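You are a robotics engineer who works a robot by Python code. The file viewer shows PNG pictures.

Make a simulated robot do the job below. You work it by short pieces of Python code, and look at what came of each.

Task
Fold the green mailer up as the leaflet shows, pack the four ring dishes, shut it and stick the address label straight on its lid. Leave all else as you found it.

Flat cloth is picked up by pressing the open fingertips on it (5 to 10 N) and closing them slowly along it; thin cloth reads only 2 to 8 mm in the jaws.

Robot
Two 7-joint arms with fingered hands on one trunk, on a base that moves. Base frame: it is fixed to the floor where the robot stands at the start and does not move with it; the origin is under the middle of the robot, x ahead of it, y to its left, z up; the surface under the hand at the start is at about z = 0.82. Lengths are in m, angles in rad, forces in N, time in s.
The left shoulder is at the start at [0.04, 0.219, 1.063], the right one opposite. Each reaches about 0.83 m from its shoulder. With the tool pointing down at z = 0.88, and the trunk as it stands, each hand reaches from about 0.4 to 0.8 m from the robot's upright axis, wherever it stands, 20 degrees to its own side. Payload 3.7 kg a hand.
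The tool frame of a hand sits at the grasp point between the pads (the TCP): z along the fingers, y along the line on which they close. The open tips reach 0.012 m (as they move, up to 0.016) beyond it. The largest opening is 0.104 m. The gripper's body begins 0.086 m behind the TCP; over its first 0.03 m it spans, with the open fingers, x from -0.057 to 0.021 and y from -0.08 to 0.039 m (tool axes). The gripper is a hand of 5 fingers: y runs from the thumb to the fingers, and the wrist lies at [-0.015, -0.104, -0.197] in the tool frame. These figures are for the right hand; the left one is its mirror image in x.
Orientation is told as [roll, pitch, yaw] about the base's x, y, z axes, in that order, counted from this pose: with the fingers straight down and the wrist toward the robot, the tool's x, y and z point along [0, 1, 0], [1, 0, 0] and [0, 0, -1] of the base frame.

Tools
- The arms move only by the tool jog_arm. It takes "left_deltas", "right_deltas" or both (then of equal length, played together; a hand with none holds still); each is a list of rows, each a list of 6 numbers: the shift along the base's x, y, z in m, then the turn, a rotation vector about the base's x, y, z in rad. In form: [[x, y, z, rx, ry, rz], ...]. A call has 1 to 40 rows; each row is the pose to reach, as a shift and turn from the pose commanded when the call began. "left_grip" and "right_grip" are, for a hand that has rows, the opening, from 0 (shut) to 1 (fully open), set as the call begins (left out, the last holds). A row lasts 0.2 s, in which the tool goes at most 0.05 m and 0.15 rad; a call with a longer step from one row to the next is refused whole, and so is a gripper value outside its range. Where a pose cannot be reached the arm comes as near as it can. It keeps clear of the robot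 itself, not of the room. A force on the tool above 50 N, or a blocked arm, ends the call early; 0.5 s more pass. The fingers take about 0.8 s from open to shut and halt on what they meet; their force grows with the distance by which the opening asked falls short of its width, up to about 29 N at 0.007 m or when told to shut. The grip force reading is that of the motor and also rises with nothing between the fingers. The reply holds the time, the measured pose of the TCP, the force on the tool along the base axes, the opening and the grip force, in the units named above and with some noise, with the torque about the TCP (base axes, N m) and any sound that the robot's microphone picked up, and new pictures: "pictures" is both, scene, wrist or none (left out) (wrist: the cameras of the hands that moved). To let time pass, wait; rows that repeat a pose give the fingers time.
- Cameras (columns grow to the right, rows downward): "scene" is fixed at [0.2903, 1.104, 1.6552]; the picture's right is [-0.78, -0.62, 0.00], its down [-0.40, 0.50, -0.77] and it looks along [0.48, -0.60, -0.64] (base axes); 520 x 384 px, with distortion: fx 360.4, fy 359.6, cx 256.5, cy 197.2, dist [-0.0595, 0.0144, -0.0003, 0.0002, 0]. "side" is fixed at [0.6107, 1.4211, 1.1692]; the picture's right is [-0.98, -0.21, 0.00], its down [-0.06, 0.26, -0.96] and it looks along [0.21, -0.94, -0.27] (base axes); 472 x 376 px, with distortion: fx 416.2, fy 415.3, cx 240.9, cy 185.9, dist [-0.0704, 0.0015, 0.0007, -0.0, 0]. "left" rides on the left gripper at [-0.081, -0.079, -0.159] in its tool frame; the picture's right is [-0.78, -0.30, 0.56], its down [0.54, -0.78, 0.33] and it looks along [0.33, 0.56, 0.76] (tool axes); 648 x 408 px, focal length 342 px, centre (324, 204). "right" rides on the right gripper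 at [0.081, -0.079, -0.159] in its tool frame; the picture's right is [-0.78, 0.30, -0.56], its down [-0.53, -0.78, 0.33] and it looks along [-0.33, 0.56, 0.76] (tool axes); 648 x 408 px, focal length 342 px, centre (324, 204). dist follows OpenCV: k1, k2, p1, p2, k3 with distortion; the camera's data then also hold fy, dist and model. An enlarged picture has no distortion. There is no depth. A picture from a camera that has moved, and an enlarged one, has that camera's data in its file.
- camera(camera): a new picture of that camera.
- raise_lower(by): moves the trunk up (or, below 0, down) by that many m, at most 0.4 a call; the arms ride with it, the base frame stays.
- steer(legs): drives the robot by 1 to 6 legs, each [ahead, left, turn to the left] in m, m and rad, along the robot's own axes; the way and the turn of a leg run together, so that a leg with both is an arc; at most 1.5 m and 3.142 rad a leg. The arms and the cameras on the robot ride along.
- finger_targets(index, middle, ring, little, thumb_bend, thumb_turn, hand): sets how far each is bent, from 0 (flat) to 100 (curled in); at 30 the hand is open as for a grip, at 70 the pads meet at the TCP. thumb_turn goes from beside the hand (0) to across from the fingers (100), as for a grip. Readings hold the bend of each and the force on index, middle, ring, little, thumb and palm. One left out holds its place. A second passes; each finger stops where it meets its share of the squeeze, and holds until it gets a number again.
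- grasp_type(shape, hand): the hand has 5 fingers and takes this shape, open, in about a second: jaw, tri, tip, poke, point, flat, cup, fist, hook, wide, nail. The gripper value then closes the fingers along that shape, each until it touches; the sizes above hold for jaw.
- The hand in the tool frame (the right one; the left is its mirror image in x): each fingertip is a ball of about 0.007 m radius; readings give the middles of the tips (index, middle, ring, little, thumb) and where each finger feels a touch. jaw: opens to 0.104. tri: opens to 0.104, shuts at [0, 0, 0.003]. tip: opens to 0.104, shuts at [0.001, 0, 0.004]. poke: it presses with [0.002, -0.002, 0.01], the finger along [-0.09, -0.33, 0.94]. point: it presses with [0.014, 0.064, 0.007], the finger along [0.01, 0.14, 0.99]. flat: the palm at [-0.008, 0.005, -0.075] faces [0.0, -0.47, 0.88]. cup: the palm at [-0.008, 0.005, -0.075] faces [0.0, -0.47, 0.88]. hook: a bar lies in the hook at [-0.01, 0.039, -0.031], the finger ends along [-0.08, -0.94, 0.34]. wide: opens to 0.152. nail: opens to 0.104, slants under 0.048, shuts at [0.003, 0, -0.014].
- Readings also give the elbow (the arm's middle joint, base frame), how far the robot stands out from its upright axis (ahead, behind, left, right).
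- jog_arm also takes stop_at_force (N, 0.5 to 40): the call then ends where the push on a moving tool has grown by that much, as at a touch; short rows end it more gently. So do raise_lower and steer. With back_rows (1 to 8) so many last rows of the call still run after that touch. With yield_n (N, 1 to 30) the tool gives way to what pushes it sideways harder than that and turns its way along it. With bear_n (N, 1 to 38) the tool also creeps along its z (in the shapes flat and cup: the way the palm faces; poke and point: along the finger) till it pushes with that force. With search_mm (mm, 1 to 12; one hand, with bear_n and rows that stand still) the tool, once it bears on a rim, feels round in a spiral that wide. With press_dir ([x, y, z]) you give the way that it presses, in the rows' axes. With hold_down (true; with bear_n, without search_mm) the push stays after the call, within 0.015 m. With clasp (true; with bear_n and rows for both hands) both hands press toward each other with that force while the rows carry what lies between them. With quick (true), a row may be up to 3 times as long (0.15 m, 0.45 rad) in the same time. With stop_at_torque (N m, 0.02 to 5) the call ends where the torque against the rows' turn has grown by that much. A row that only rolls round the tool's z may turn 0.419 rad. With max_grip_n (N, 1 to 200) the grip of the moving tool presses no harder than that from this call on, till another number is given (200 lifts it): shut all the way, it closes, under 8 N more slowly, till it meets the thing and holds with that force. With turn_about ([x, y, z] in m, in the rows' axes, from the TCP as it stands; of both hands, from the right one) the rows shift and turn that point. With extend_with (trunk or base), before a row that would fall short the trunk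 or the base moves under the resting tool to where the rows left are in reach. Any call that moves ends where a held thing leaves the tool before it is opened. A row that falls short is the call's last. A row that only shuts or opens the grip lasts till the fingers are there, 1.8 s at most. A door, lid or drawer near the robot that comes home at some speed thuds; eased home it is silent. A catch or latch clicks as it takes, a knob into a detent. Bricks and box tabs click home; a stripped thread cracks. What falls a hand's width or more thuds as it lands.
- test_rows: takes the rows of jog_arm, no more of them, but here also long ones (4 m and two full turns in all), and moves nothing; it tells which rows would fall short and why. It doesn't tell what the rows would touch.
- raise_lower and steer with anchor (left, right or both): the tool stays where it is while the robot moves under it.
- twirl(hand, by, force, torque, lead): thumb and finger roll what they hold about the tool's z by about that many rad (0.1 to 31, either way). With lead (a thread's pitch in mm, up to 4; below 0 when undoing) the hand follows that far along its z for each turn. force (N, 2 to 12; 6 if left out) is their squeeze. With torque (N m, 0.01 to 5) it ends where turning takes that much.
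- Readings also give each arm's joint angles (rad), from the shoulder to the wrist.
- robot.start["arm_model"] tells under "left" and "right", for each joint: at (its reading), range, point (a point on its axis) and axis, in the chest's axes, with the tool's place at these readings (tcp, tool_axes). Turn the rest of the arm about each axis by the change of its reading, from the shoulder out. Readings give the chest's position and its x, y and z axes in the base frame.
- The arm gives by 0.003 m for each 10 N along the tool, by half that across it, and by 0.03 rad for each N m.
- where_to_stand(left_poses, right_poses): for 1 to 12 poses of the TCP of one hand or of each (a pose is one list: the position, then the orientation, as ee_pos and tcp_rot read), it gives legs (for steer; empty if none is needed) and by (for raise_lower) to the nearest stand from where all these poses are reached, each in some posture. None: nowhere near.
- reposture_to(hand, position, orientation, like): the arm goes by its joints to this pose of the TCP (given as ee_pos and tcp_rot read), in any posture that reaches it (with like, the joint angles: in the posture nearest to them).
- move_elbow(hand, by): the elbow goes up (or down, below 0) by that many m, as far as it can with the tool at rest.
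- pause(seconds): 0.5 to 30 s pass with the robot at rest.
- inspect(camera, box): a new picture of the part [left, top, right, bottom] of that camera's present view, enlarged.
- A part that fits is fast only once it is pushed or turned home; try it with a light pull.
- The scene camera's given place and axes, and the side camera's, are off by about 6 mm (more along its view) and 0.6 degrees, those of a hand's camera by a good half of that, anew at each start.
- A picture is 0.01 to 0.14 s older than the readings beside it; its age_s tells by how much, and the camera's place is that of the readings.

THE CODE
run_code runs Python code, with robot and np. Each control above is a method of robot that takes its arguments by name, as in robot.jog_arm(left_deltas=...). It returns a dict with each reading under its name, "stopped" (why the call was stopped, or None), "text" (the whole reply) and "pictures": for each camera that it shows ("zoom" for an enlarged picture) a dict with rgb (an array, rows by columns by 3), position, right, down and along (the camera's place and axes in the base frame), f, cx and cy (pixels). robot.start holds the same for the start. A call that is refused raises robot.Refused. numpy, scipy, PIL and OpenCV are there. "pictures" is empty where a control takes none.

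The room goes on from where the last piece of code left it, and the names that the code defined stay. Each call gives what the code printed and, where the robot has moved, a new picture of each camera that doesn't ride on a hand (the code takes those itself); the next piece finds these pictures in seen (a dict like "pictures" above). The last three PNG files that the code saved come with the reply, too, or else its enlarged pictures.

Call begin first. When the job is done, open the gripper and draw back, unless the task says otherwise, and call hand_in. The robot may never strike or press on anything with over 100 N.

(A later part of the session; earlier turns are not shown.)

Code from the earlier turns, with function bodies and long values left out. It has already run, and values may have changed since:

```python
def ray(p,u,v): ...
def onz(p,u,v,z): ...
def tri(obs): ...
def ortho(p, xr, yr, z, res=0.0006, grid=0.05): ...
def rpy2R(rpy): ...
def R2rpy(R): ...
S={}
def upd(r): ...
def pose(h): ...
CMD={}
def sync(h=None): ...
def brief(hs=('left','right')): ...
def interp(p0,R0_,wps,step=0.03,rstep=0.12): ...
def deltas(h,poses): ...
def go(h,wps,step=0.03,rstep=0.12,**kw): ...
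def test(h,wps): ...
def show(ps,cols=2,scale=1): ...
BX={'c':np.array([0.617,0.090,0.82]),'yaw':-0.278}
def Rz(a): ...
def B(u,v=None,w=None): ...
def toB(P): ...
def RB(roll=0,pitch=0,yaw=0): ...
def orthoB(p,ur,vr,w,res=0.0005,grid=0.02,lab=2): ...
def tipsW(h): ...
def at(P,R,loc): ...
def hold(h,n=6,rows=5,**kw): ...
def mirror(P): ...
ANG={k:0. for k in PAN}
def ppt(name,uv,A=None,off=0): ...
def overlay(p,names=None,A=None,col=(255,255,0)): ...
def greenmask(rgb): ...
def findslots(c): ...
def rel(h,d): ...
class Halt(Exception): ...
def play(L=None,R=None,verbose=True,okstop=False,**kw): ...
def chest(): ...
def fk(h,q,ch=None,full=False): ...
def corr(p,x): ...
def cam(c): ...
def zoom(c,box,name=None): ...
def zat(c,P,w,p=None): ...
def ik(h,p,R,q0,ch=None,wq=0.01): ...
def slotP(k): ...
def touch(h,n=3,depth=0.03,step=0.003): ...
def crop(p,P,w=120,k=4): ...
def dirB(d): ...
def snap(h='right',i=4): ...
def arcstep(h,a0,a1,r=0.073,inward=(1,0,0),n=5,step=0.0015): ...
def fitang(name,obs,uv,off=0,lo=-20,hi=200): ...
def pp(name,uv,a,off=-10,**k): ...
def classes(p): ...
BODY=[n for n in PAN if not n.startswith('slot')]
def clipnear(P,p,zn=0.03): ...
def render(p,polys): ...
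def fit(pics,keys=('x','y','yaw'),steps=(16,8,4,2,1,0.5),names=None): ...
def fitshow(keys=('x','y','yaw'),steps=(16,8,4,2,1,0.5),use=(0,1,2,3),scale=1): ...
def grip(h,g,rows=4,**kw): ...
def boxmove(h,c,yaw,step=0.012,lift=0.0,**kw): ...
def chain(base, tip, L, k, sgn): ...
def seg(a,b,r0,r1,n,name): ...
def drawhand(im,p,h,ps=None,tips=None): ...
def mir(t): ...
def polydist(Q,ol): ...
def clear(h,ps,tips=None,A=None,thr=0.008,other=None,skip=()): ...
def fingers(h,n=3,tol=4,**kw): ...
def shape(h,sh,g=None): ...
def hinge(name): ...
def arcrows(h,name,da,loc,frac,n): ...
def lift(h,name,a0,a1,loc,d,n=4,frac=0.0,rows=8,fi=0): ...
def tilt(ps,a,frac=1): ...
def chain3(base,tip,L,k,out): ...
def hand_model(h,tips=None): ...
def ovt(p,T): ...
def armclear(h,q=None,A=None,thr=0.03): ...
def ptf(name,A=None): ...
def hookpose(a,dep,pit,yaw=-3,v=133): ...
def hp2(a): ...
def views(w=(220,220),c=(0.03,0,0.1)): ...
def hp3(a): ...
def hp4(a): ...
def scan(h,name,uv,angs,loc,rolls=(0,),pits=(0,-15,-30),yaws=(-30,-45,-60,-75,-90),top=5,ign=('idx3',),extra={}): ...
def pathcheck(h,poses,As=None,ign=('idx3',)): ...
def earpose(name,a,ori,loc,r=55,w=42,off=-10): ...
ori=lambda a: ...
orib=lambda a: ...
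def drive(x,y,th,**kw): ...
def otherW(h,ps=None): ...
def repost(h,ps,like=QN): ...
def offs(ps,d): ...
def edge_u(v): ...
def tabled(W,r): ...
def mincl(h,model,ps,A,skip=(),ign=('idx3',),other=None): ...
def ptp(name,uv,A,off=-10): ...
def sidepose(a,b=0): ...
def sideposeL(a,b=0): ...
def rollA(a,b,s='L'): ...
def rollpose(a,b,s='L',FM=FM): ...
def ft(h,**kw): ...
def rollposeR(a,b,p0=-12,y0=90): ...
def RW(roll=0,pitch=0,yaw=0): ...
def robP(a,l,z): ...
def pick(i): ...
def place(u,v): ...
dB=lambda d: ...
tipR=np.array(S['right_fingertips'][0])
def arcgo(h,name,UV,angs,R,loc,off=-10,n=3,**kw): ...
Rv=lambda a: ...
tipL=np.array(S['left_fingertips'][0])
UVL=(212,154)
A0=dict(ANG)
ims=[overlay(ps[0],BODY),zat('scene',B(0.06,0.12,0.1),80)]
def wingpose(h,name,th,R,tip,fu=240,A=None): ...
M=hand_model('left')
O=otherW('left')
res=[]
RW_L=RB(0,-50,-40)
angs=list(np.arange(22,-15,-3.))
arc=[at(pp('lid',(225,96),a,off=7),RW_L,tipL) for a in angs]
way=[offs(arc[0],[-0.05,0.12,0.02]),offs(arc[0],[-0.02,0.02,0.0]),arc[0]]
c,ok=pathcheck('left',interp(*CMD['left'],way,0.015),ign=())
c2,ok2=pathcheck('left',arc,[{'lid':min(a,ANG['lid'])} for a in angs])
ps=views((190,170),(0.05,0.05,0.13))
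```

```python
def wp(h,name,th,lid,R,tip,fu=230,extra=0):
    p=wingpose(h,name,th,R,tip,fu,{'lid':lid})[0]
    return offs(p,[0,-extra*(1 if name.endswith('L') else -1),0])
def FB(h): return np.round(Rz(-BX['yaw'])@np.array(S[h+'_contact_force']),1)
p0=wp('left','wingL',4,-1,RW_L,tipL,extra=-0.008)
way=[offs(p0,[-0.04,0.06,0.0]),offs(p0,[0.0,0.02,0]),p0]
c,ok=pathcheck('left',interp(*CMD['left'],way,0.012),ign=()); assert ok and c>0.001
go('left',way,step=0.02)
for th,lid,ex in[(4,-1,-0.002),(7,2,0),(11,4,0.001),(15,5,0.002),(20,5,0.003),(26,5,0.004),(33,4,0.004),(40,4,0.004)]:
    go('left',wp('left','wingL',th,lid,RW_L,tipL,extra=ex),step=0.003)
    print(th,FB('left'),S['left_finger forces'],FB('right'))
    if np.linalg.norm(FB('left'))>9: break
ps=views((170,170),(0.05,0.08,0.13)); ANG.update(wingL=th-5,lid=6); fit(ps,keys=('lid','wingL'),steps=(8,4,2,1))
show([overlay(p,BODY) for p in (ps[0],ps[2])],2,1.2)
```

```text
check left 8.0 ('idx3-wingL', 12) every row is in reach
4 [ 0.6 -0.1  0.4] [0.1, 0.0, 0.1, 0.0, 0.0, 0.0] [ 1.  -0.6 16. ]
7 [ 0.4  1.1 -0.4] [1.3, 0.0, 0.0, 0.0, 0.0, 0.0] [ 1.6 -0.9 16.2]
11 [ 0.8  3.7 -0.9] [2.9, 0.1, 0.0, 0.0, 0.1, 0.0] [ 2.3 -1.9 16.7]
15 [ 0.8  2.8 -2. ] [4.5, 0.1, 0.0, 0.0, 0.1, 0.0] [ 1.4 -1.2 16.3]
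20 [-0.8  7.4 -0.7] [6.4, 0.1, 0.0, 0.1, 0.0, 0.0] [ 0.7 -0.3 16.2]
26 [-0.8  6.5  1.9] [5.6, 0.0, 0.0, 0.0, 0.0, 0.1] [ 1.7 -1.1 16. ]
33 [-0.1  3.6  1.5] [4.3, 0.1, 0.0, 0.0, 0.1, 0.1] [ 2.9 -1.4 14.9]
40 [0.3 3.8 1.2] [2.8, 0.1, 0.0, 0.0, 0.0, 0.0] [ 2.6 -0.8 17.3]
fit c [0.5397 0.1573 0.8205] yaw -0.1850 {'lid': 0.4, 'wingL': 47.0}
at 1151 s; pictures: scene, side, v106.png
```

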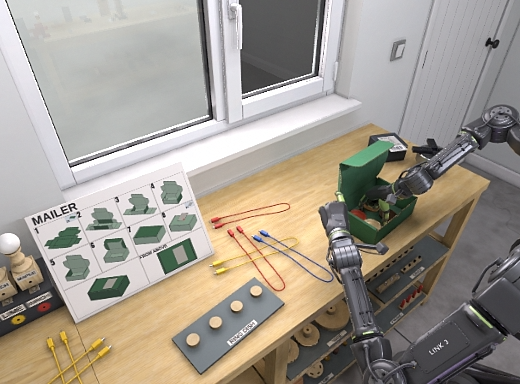

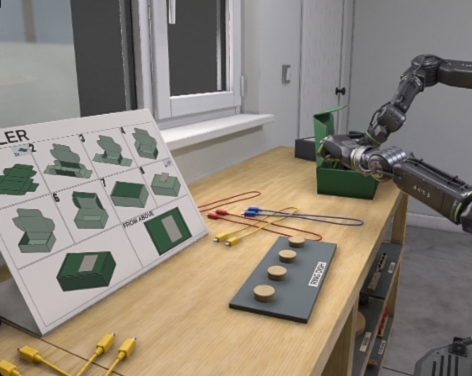

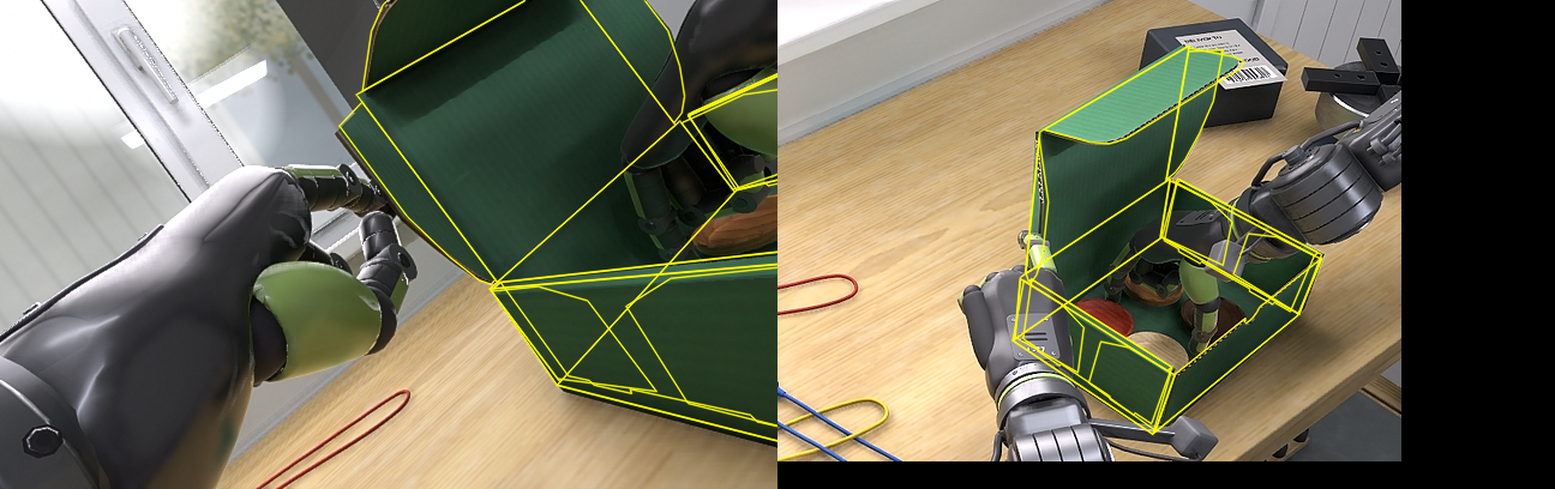

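```python
for grp in ([46,52,58,64],[70,76,82,88],[94,100,106,112],[116,120]):
    play(L=[wp('left','wingL',th,2,RW_L,tipL,extra=0.002) for th in grp]); print(grp[-1],FB('left'),S['left_finger forces'],FB('right'))
    if np.linalg.norm(FB('left'))>9: break
ps=views((170,170),(0.05,0.08,0.13)); ANG.update(wingL=grp[-1])
show([overlay(p,BODY) for p in (ps[0],ps[1],ps[2])]+[zat('scene',B(0.05,0.1,0.15),80)],2,1.2)
```

```text
64 [ 0.9  2.1 -0.9] [2.3, 0.0, 0.1, 0.0, 0.1, 0.0] [ 1.8 -0.8 16. ]
88 [-0.7  2.7 -1.5] [2.3, 0.0, 0.1, 0.1, 0.0, 0.0] [ 2.4 -0.8 16.1]
112 [0.4 2.2 0.4] [2.1, 0.0, 0.0, 0.0, 0.0, 0.0] [ 1.7 -0.4 16.4]
120 [-0.6  2.2  0.7] [2.0, 0.0, 0.0, 0.0, 0.0, 0.0] [ 2.  -1.1 15.6]
at 1156 s; pictures: scene, side, v107.png
```

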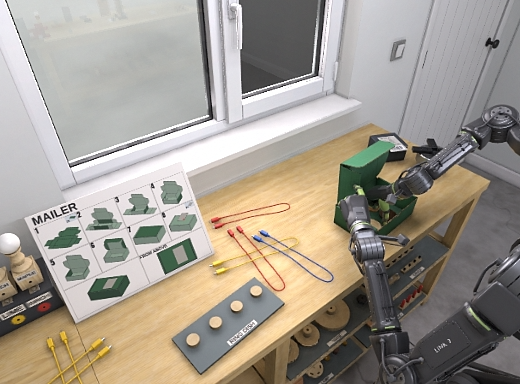

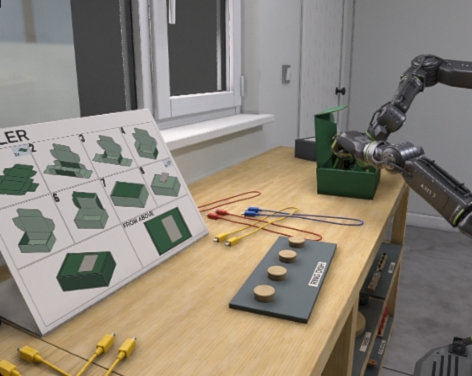

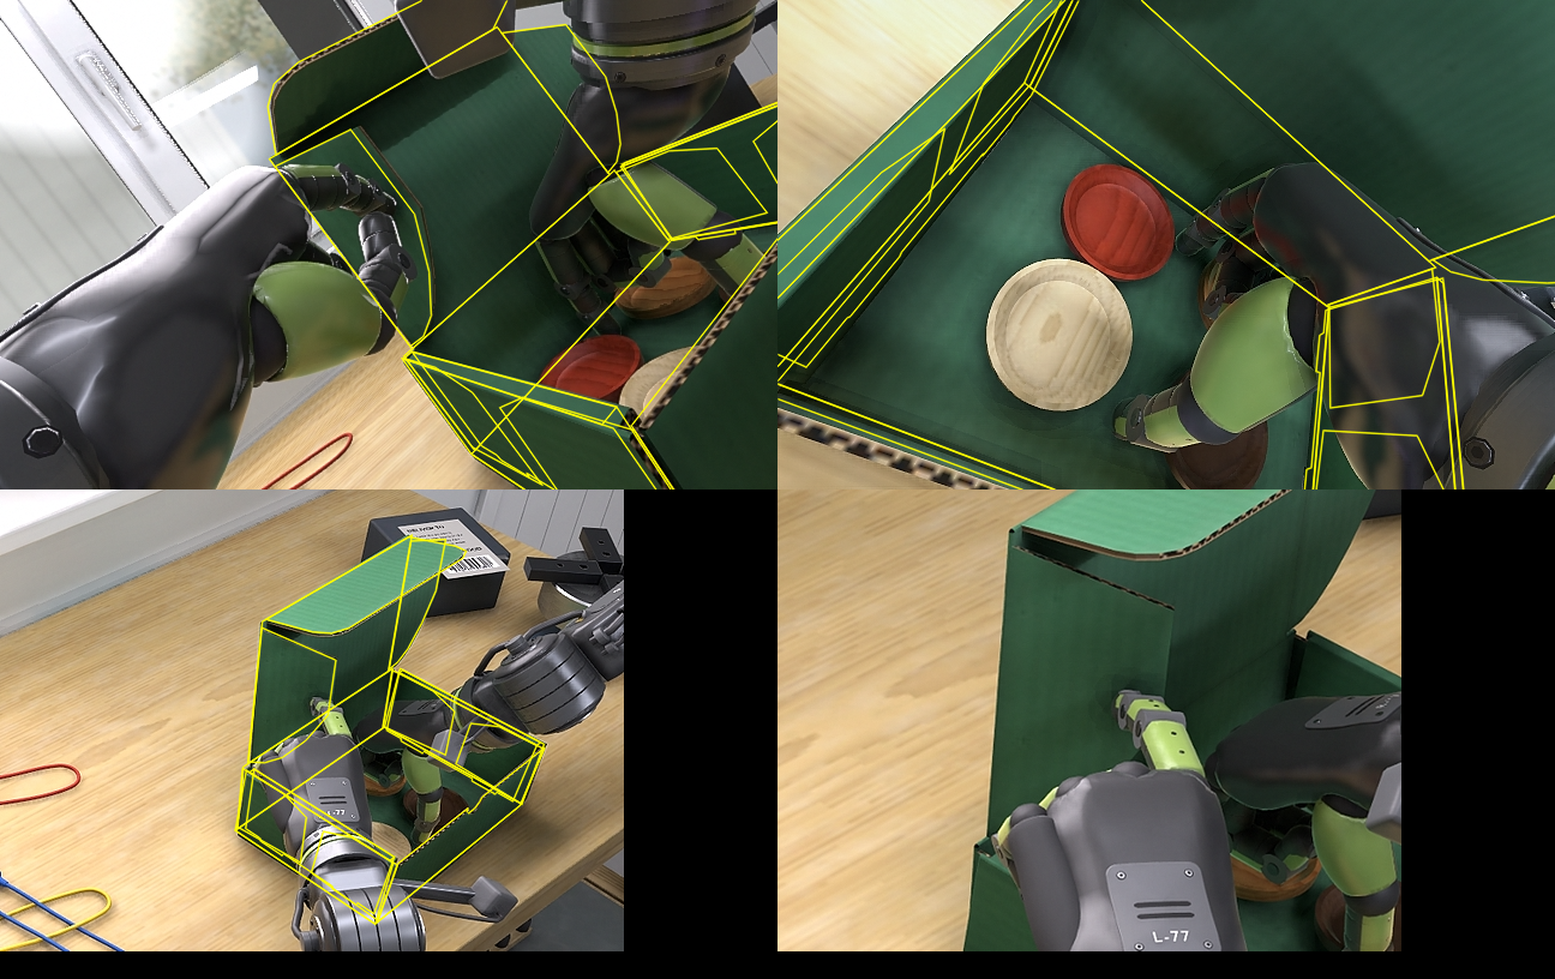

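```python
play(L=[wp('left','wingL',th,2,RW_L,tipL,extra=0.0) for th in (112,104,96,88,80,70,60)])
go('left',rel('left',[-0.03,0.03,0.02]))
pl=cam('left'); ANG['wingL']=86
zs=zat('scene',B(0.05,0.1,0.15),80); zd=zat('side',B(0.05,0.1,0.15),110)
show([overlay(pl,BODY),overlay(zs,BODY),pl,zs],2,1.2)
```

```text
at 1159 s; pictures: scene, side, v108.png
```

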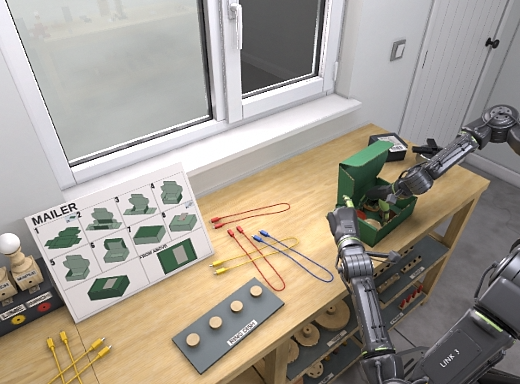

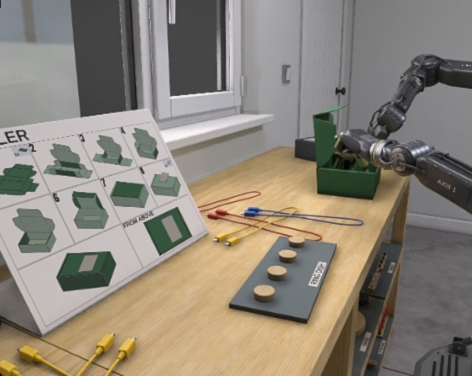

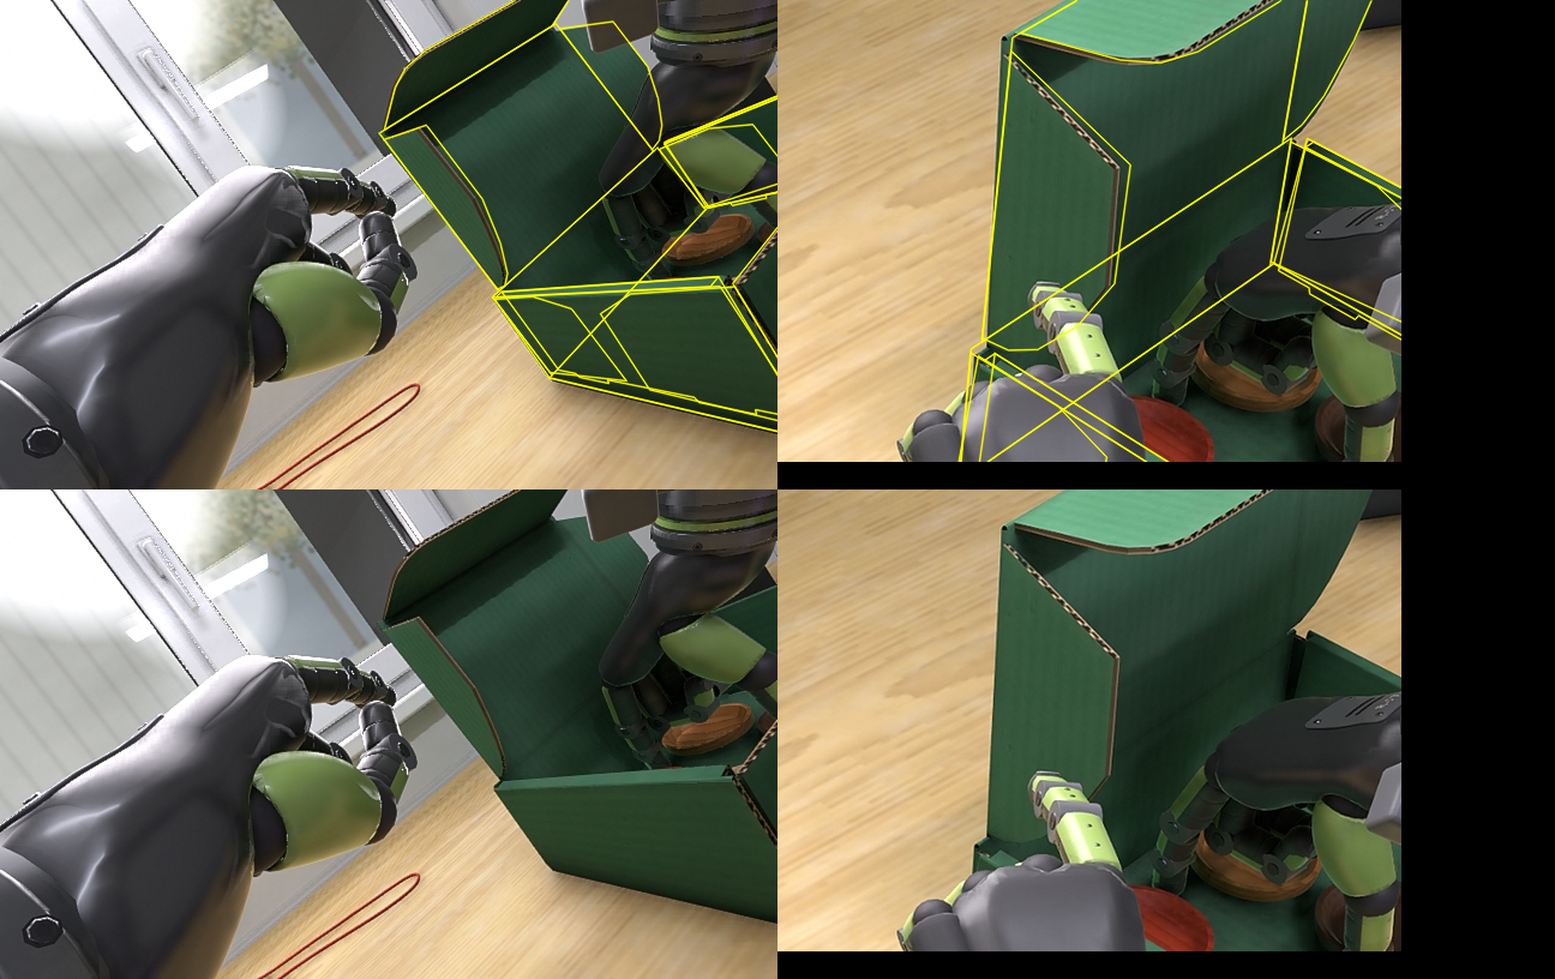

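```python
ANG['wingL']=82
go('left',[(B(-0.12,0.26,0.22),RB(0,-10,-20))],step=0.035)
sync('right')
go('right',rel('right',[0,0,0.012]),step=0.004)
way=[(B(-0.001,0.002,0.095),RB(0,0,0)),(B(-0.05,0.002,0.13),RB(0,0,0)),(B(-0.08,-0.06,0.2),RB(0,0,10)),(B(-0.12,-0.26,0.24),RB(0,-10,20))]
c,ok=pathcheck('right',interp(*CMD['right'],way,0.02),ign=()); assert ok and c>0.002
go('right',way,step=0.025)
shape('right','point'); shape('left','tip',0.8); upd(robot.pause(seconds=1))
tipR=np.array(S['right_fingertips'][0]); print(tipR)
ps=views((190,170),(0.05,0.0,0.13)); fit(ps,keys=('x','y','yaw','lid','wingR'),steps=(2,1,0.5))
show([overlay(p,BODY) for p in ps],2,1.2)
```

```text
>> left hand out of reach, approached as far as the arm can: row 6 (row 6: joint 4 at its end (1 is at the shoulder); short by 0.024 m and 0.105 rad)
Traceback (most recent call last):
  File "code146", line 2, in <module>
    go('left',[(B(-0.12,0.26,0.22),RB(0,-10,-20))],step=0.035)
    ~~^^^^^^^^^^^^^^^^^^^^^^^^^^^^^^^^^^^^^^^^^^^^^^^^^^^^^^^^
  File "code8", line 42, in go
    return play(**{('L' if h=='left' else 'R'):ps},**kw)
  File "code16", line 17, in play
    if short and max(err.values())>0.006: raise Halt('fell short %s'%err)
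                                          ^^^^^^^^^^^^^^^^^^^^^^^^^^^^^^^
Halt: fell short {'left': np.float64(0.051218209154038)}
at 1160 s; pictures: scene, side
```

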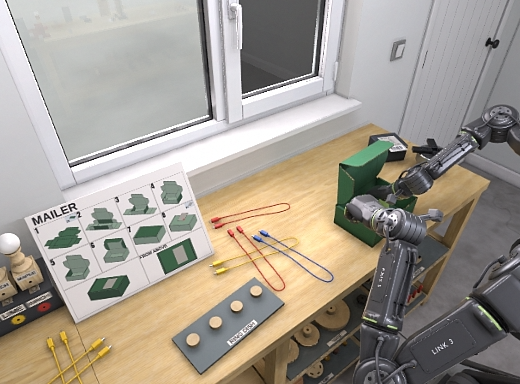

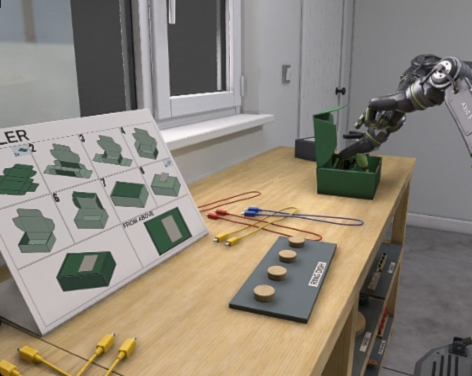

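```python
print(toB(pose('left')[0]),S['left_joint angles'],toB(np.array(S['left_elbow'])))
way=[(B(-0.02,0.28,0.22),RB(0,0,-20))]
c,ok=pathcheck('left',interp(*CMD['left'],way,0.02),ign=())
go('left',way,step=0.03); print(S['left_joint angles'],toB(np.array(S['left_elbow'])))
sync('right')
go('right',rel('right',[0,0,0.012]),step=0.004)
way=[(B(-0.001,0.002,0.095),RB(0,0,0)),(B(-0.05,0.002,0.13),RB(0,0,0)),(B(-0.065,-0.06,0.17),RB(0,0,10)),(B(-0.04,-0.26,0.22),RB(0,0,20))]
c,ok=pathcheck('right',interp(*CMD['right'],way,0.02),ign=()); assert ok and c>0.002
go('right',way,step=0.025)
shape('right','point'); shape('left','tip',0.8); upd(robot.pause(seconds=1))
tipR=np.array(S['right_fingertips'][0]); print(tipR)
ps=views((190,170),(0.05,0.0,0.13)); fit(ps,keys=('x','y','yaw','lid','wingR'),steps=(2,1,0.5))
show([overlay(p,BODY) for p in ps],2,1.2)
```

```text
[-0.0829  0.2433  0.1889] [0.332, 0.993, -0.014, 2.512, 0.948, -1.347, 0.55] [-0.3526  0.5326  0.1572]
  check left 92.8 ('idx3-OTHER', 0) every row is in reach
[1.009, 0.892, -0.433, 2.025, 1.147, -1.768, 0.468] [-0.2464  0.5007  0.2225]
  >> stopped in row 3 (right hand): the held thing left the tool; the commanded pose is now the measured one
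left pos [0.5727 0.4354 1.0402] rpy [-0.005  0.005 -0.536] F [0.3, -0.2, 0.1] w 0.0 ff [0.1, 0.1, 0.1, 0.0, 0.0, 0.1]
right pos [0.5415 0.1619 0.8372] rpy [ 0.     0.002 -0.188] F [-0.2, 0.2, -0.4] w 0.0858 ff [0.1, 0.0, 0.0, 0.0, 0.0, 0.0]
Traceback (most recent call last):
  File "code147", line 6, in <module>
    go('right',rel('right',[0,0,0.012]),step=0.004)
    ~~^^^^^^^^^^^^^^^^^^^^^^^^^^^^^^^^^^^^^^^^^^^^^
  File "code8", line 42, in go
    return play(**{('L' if h=='left' else 'R'):ps},**kw)
  File "code16", line 19, in play
    if not okstop: brief(); raise Halt(str(r['stopped']))
                            ^^^^^^^^^^^^^^^^^^^^^^^^^^^^^
Halt: stopped in row 3 (right hand): the held thing left the tool; the commanded pose is now the measured one
at 1163 s; pictures: scene, side
```

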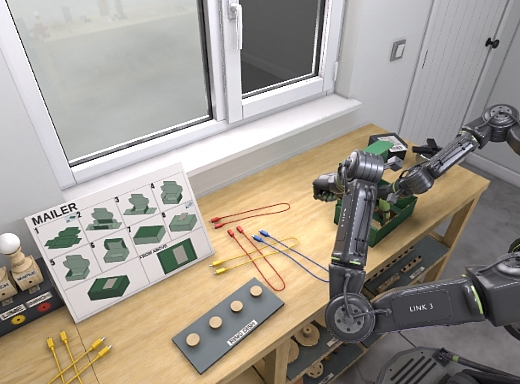

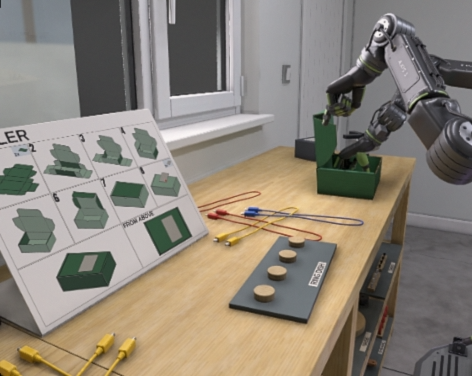

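```python
sync('right')
way=[(B(-0.001,0.002,0.095),RB(0,0,0)),(B(-0.05,0.002,0.13),RB(0,0,0)),(B(-0.065,-0.06,0.17),RB(0,0,10)),(B(-0.04,-0.26,0.22),RB(0,0,20))]
c,ok=pathcheck('right',interp(*CMD['right'],way,0.02),ign=()); assert ok and c>0.0
go('right',way,step=0.025)
shape('right','point'); shape('left','tip',0.8); upd(robot.pause(seconds=1))
tipR=np.array(S['right_fingertips'][0]); print(tipR)
ps=views((190,170),(0.05,0.0,0.13)); fit(ps,keys=('x','y','yaw','lid','wingR'),steps=(2,1,0.5))
show([overlay(p,BODY) for p in ps],2,1.2)
```

```text
check right 13.1 ('th2-front', 0) every row is in reach
[0.0138 0.0628 0.0001]
fit c [0.5376 0.1571 0.8205] yaw -0.1750 {'lid': -1.2, 'wingR': 8.0}
at 1176 s; pictures: scene, side, v109.png
```

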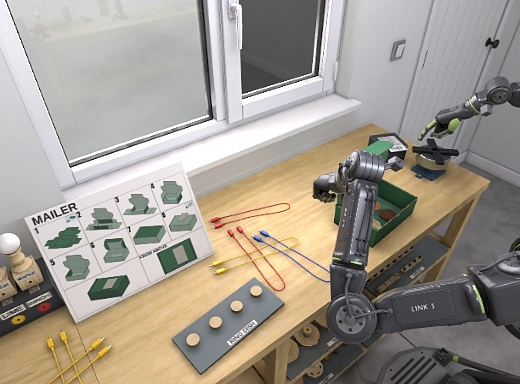

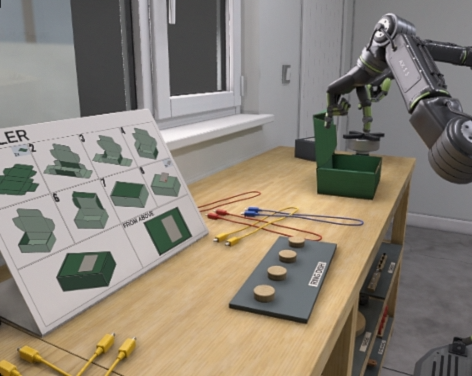

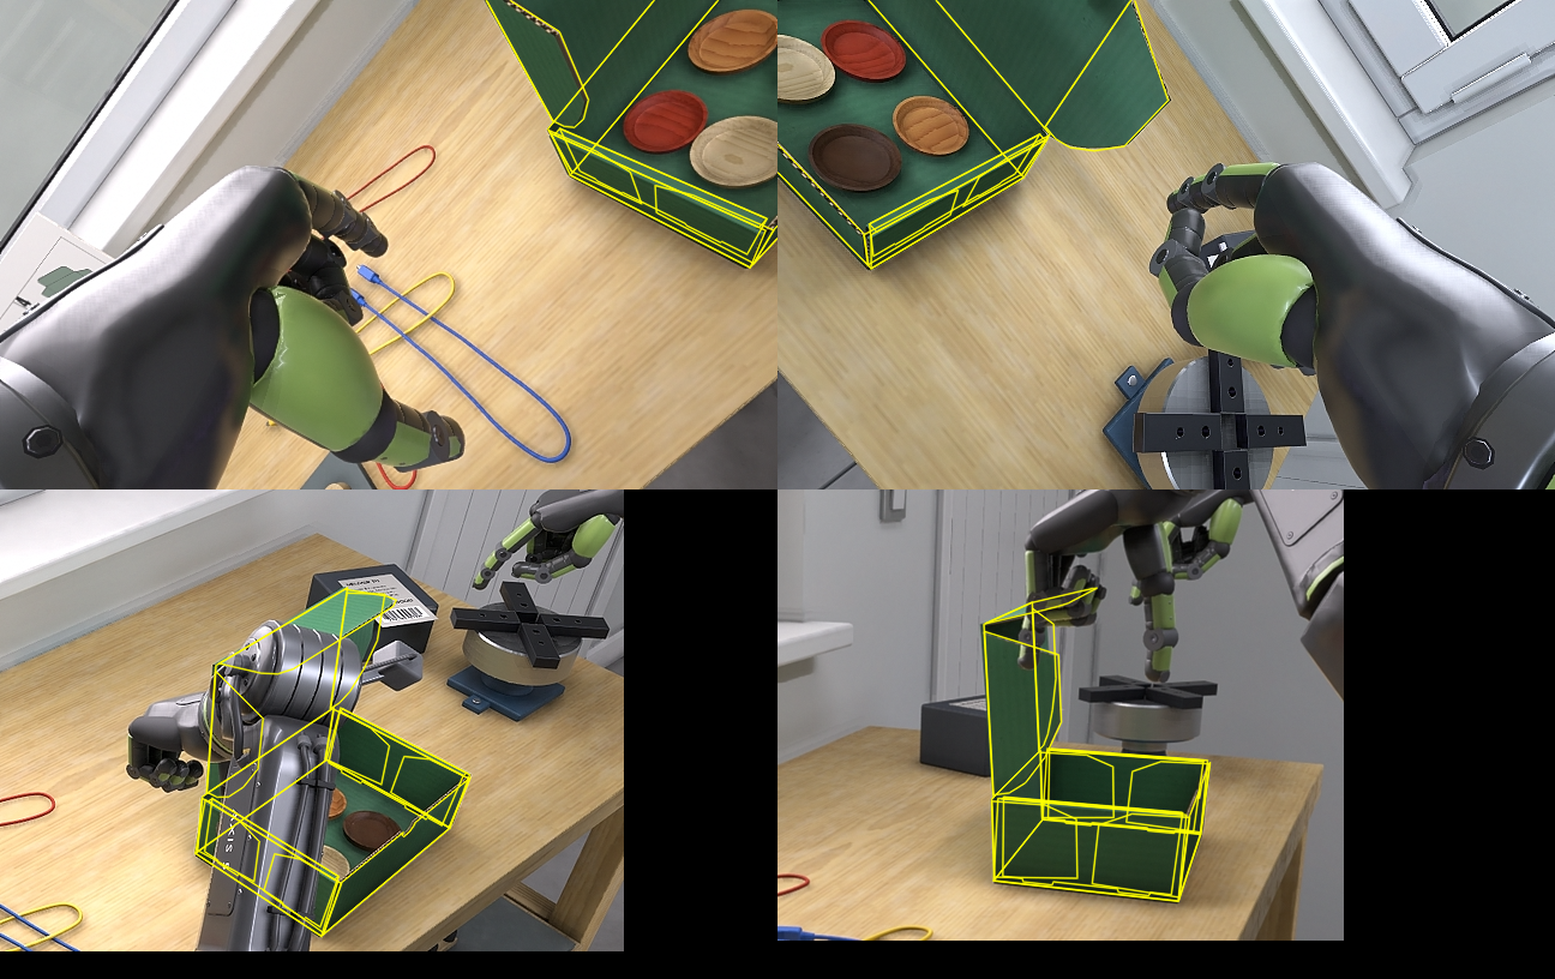

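```python
ANG['wingR']=3
way=[(B(-0.06,0.08,0.17),RB(0,0,-10)),(B(-0.05,0.003,0.13),RB(0,0,0)),(B(0.0,0.003,0.095),RB(0,0,0)),(B(0.0,0.003,0.035),RB(0,0,0))]
c,ok=pathcheck('left',interp(*CMD['left'],way,0.015),ign=()); assert ok and c>0.002
go('left',way,step=0.02); print(armclear('left'))
i0=cam('left')
touch('left',3,0.028,0.002); print(toB(tipsW('left'))[[0,4]])
hold('left',16,rows=6); print(toB(tipsW('left'))[[0,4]])
RW_R=RB(0,-50,40)
p0=wp('right','wingR',3,-1,RW_R,tipR,extra=-0.008)
way=[offs(p0,[-0.01,-0.06,0.03]),offs(p0,[0.0,-0.02,0]),p0]
c,ok=pathcheck('right',interp(*CMD['right'],way,0.012),ign=())
ths=list(range(5,126,10)); arc=[wp('right','wingR',th,2,RW_R,tipR,extra=0.002) for th in ths]
pathcheck('right',arc,[{'wingR':t} for t in ths],ign=('idx3','idx2'))
for p_ in (way[0],p0,arc[5],arc[-1]):
    q,e,er=ik('right',*p_,np.array(S['right_joint angles'])); print(q,armclear('right',q,thr=0.05))
show([i0,cam('left')],2,1.2)
```

```text
check left 11.8 ('th2-front', 29) every row is in reach
{}
[[ 0.0495  0.0025  0.0088]
 [-0.0492  0.0038  0.0097]]
left pos [0.539  0.1584 0.8329] rpy [-0.009 -0.003 -0.175] F [0.3, 1.8, 16.6] w 0.086 ff [8.3, 0.0, 0.1, 0.0, 8.6, 0.0]
[[ 0.0494  0.0019  0.0084]
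 [-0.0486  0.0021  0.0094]]
  check right -20.7 ('wrist-chuck', 16) every row is in reach
  check right -18.6 ('wrist-chuck', 0) every row is in reach
[ 1.7519  1.0186 -2.3378  1.3405  0.8918  0.7515  0.7566] {'chuck': 24}
[ 1.6063  0.9513 -2.1968  1.4069  1.0256  0.6409  0.554 ] {'chuck': -8}
[ 1.5651  1.0931 -2.1015  1.7095  1.1584  0.4975  0.2826] {'chuck': 29}
[ 1.4205  1.0581 -1.9178  1.8456  1.4983  0.385  -0.1303] {}
at 1186 s; pictures: scene, side, v110.png
```

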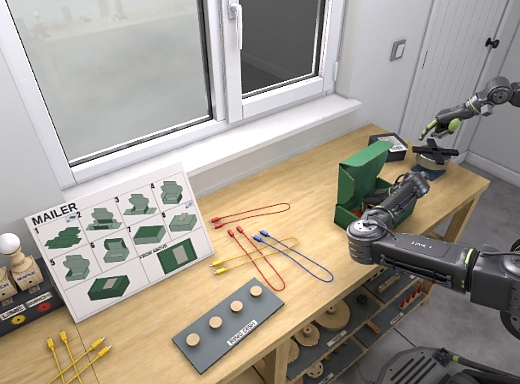

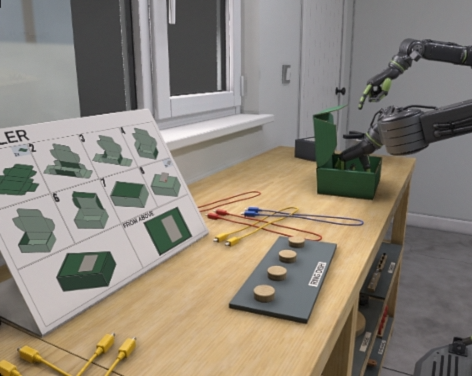

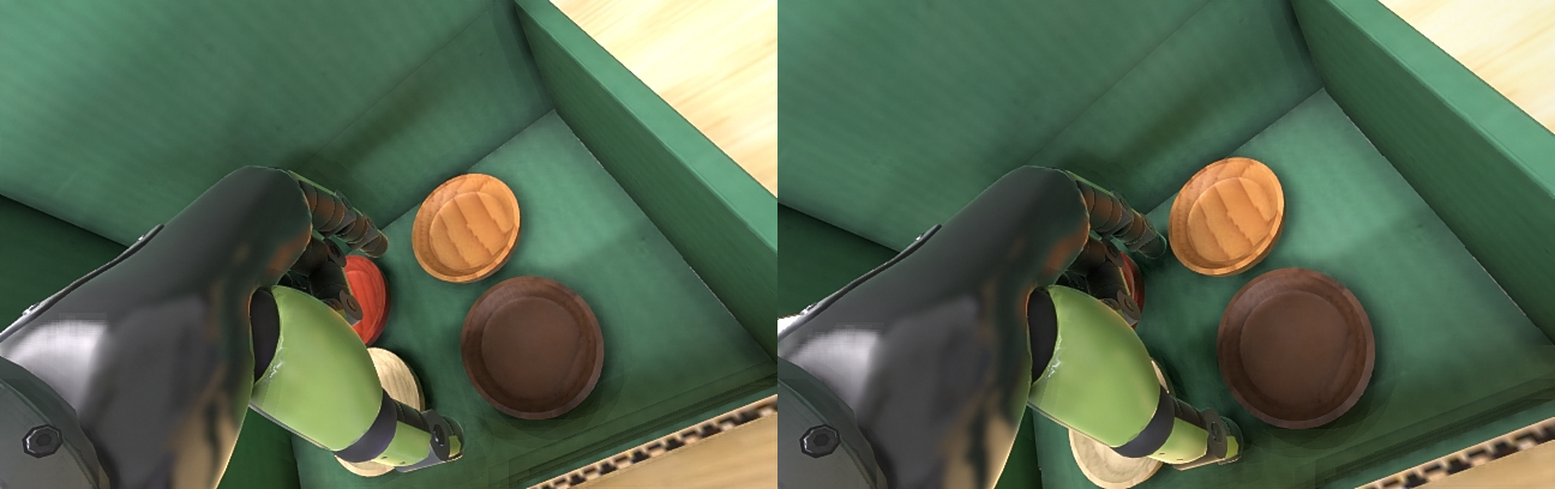

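```python
M=hand_model('right'); O=otherW('right'); res=[]
for ro in(-10,0,10):
  for pi in(-28,-35,-42):
    for ya in(25,32,40,48):
        R=RB(ro,pi,ya); fd=Rz(-BX['yaw'])@R@np.array([0,0.05,1.]); psi=np.degrees(np.arctan2(fd[1],fd[0]))
        P=[wingpose('right','wingR',a,R,tipR,fu=232,A={'lid':2})[0] for a in range(5,131,15)]
        c=min(mincl('right',M,p_,{'wingR':a,'lid':2},ign=('idx3','idx2'),other=O)+(a,) for p_,a in zip(P,range(5,131,15)))
        c2=mincl('right',M,offs(P[0],[0,-0.03,0]),{},skip=BODY)
        res.append((round(c[0]*1000,1),(ro,pi,ya),round(psi),c[1],c[2],c2))
res.sort(reverse=True)
for r_ in res[:24]: print(r_)
```

```text
(17.7, (-10, -42, 48), 34, 'idx1-wingR', 5, (0.0196, 'wrist-chuck'))
(17.1, (0, -42, 48), 48, 'idx1-wingR', 35, (0.0175, 'wrist-chuck'))
(16.9, (0, -42, 40), 40, 'idx1-wingR', 50, (0.0175, 'wrist-chuck'))
(15.5, (10, -42, 25), 39, 'wrist-chuck', 5, (0.0122, 'wrist-chuck'))
(14.7, (-10, -35, 48), 32, 'idx1-wingR', 5, (0.0289, 'th1-chuck'))
(14.5, (-10, -35, 40), 24, 'idx1-wingR', 65, (0.032, 'ring2-chuck'))
(14.4, (0, -42, 32), 32, 'palm-OTHER', 125, (0.0175, 'wrist-chuck'))
(14.0, (10, -35, 32), 48, 'idx1-wingR', 35, (0.0218, 'lit2-chuck'))
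(13.7, (10, -35, 48), 64, 'idx1-wingR', 20, (0.0277, 'th1-chuck'))
(13.7, (0, -35, 48), 48, 'idx1-wingR', 35, (0.0285, 'th1-chuck'))
(13.6, (10, -35, 40), 56, 'idx1-wingR', 35, (0.0245, 'lit2-chuck'))
(13.6, (0, -35, 40), 40, 'idx1-wingR', 50, (0.0283, 'lit2-chuck'))
(13.5, (0, -35, 32), 32, 'th1-OTHER', 125, (0.0272, 'lit2-chuck'))
(13.2, (-10, -42, 40), 26, 'palm-OTHER', 125, (0.0196, 'wrist-chuck'))
(12.3, (10, -35, 25), 41, 'th1-OTHER', 125, (0.0211, 'lit2-chuck'))
(12.3, (10, -42, 48), 62, 'wrist-chuck', 5, (0.0123, 'wrist-chuck'))
(12.2, (10, -42, 40), 54, 'wrist-chuck', 5, (0.0122, 'wrist-chuck'))
(12.2, (10, -42, 32), 46, 'wrist-chuck', 5, (0.0122, 'wrist-chuck'))
(11.4, (-10, -28, 48), 29, 'idx1-wingR', 50, (0.0374, 'th1-chuck'))
(11.2, (-10, -28, 40), 21, 'idx1-wingR', 65, (0.0413, 'ring2-chuck'))
(10.2, (10, -28, 32), 51, 'idx1-wingR', 35, (0.0307, 'lit2-chuck'))
(10.2, (0, -28, 32), 32, 'idx1-wingR', 50, (0.0374, 'lit2-chuck'))
(10.0, (0, -28, 48), 48, 'idx1-wingR', 35, (0.0378, 'th1-chuck'))
(9.9, (0, -28, 40), 40, 'idx1-wingR', 50, (0.0379, 'ring2-chuck'))
at 1186 s; pictures: none, as the robot has not moved
```

```python
RW_R=RB(0,-33,42)
p0=wp('right','wingR',3,-1,RW_R,tipR,fu=232,extra=-0.008)
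way=[offs(p0,[-0.005,-0.04,0.04]),offs(p0,[0.0,-0.02,0.005]),p0]
c,ok=pathcheck('right',interp(*CMD['right'],way,0.012),ign=()); assert ok and c>0.001
go('right',way[:1],step=0.025); print(armclear('right',thr=0.06))
go('right',way[1:],step=0.012); print(armclear('right',thr=0.06))
i0=cam('right')
for th,lid,ex in[(3,-1,-0.002),(6,2,0),(9,4,0),(12,6,0.001),(16,7,0.002),(20,7,0.003),(26,6,0.004),(33,5,0.004),(40,4,0.004)]:
    go('right',wp('right','wingR',th,lid,RW_R,tipR,fu=232,extra=ex),step=0.003)
    print(th,FB('right'),S['right_finger forces'],FB('left'))
    if np.linalg.norm(FB('right'))>10: break
ps=views((170,170),(0.05,-0.04,0.13)); ANG.update(wingR=th,lid=3); fit(ps,keys=('lid','wingR'),steps=(8,4,2,1))
show([i0]+[overlay(p,BODY) for p in (ps[1],ps[2])],2,1.2)
```

```text
check right 6.9 ('idx3-wingR', 16) every row is in reach
{}
{}
3 [-0.5  0.2  0.6] [0.0, 0.1, 0.0, 0.1, 0.0, 0.1] [-0.7  0.4 16.3]
6 [ 0.1 -1.3 -0.2] [1.5, 0.1, 0.0, 0.1, 0.1, 0.0] [ 0.9 -0.1 16. ]
9 [-0.2 -3.2 -0.1] [2.9, 0.1, 0.1, 0.0, 0.0, 0.0] [ 1.3 -0.2 15.9]
12 [ 0.7 -4.4  0.3] [4.3, 0.0, 0.0, 0.1, 0.0, 0.0] [ 0.9  0.8 15.6]
16 [ 0.5 -5.7  0.5] [5.0, 0.0, 0.0, 0.0, 0.1, 0.0] [ 0.6  1.4 16.1]
20 [ 1.5 -5.9 -0.1] [5.7, 0.0, 0.0, 0.1, 0.0, 0.1] [ 0.1  0.5 14.6]
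26 [-0.5 -6.5  0.1] [5.5, 0.1, 0.1, 0.0, 0.1, 0.0] [ 0.8  0.6 16.2]
33 [-1.1 -4.2  1. ] [3.9, 0.0, 0.1, 0.1, 0.0, 0.0] [ 0.7  0.5 16.2]
40 [ 0.6 -4.  -0.7] [2.7, 0.0, 0.0, 0.1, 0.0, 0.1] [ 0.   0.3 16.4]
fit c [0.5376 0.1571 0.8205] yaw -0.1750 {'lid': -0.2, 'wingR': 47.2}
at 1197 s; pictures: scene, side, v111.png
```

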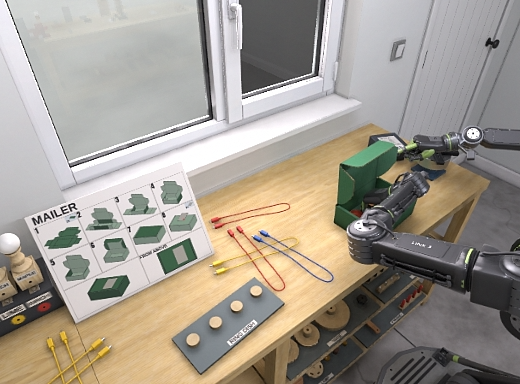

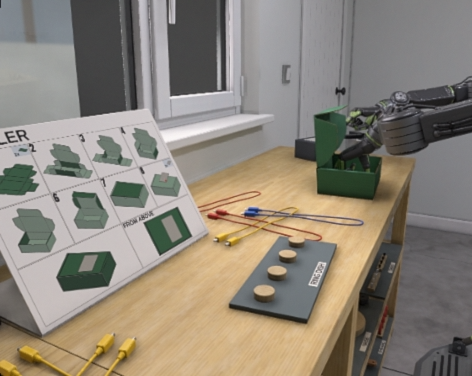

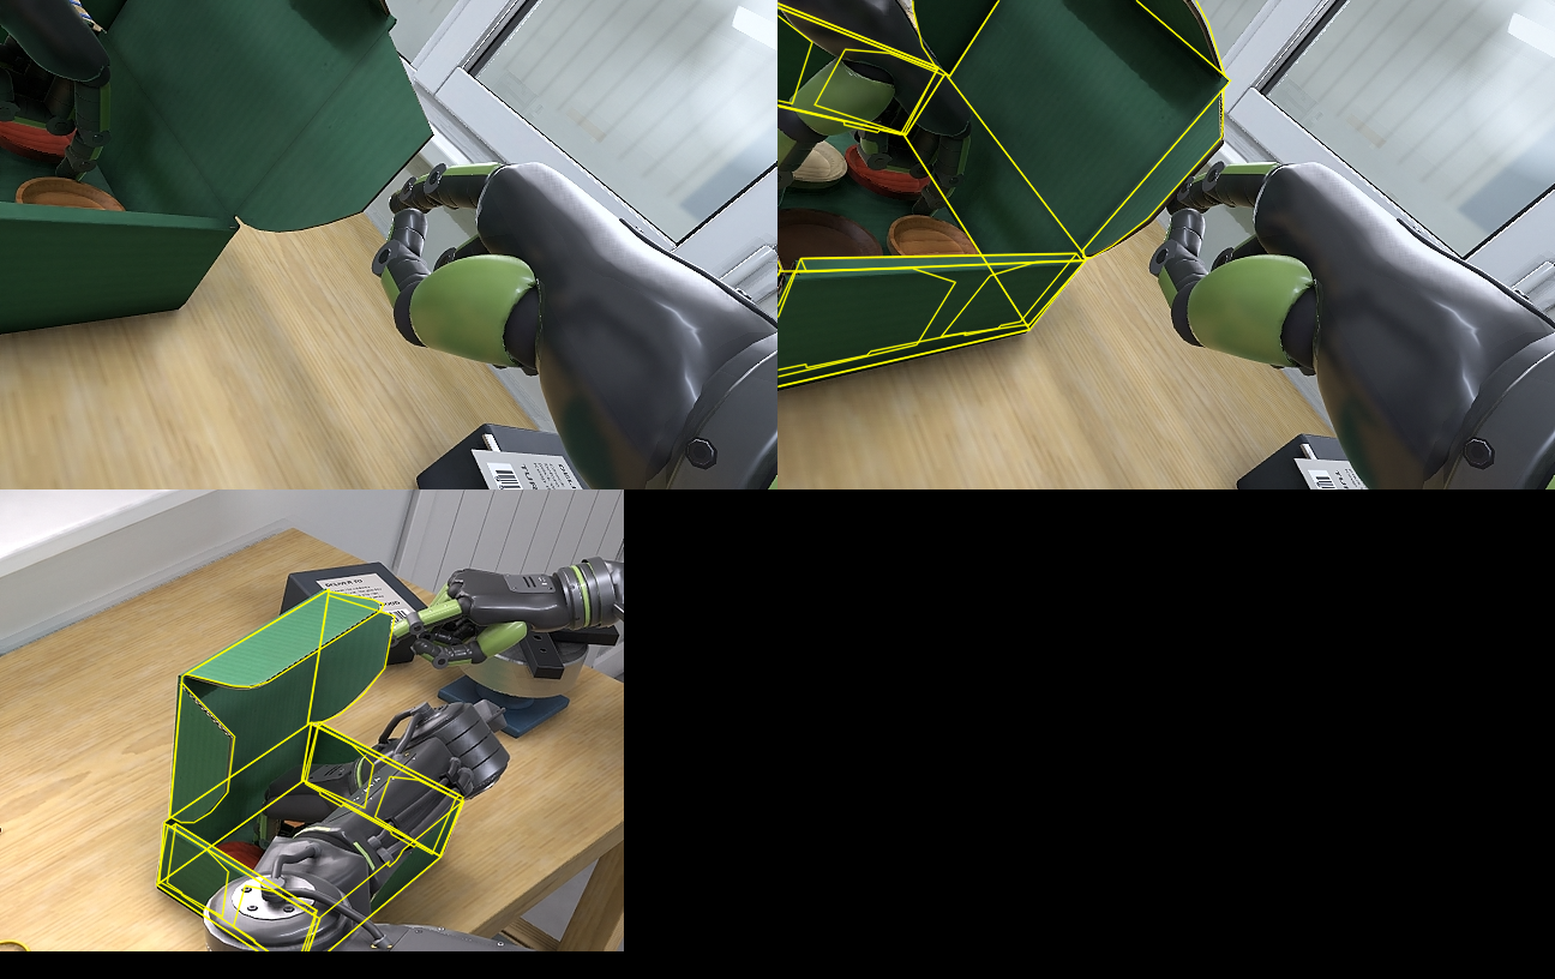

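```python
for grp in ([46,52,58,64],[70,76,82,88],[94,100,106,112],[117,122]):
    play(R=[wp('right','wingR',th,2,RW_R,tipR,fu=232,extra=0.002) for th in grp]); print(grp[-1],FB('right'),S['right_finger forces'],FB('left'))
    if np.linalg.norm(FB('right'))>9: break
ANG['wingR']=122
i0=overlay(cam('right'),BODY); upd(robot.pause(seconds=1))
play(R=[wp('right','wingR',th,2,RW_R,tipR,fu=232) for th in (112,104,96,88,80,70,60)])
go('right',rel('right',[-0.03,-0.02,0.02]))
pr=cam('right'); ANG['wingR']=83
zs=zat('scene',B(0.05,-0.04,0.15),100)
show([i0,overlay(pr,BODY),overlay(zs,BODY),pr],2,1.2)
```

```text
64 [-0.2 -2.9  0.8] [2.3, 0.0, 0.1, 0.1, 0.0, 0.0] [ 1.   0.3 15.2]
88 [ 0.2 -2.  -0.4] [1.9, 0.1, 0.0, 0.1, 0.0, 0.0] [ 0.5 -0.3 16.1]
112 [-0.1 -2.3  1.1] [1.7, 0.0, 0.1, 0.0, 0.1, 0.0] [ 0.9 -0.  16.1]
122 [ 0.2 -1.7  0. ] [1.8, 0.1, 0.0, 0.0, 0.0, 0.0] [ 1.  -0.2 15.9]
at 1205 s; pictures: scene, side, v112.png
```

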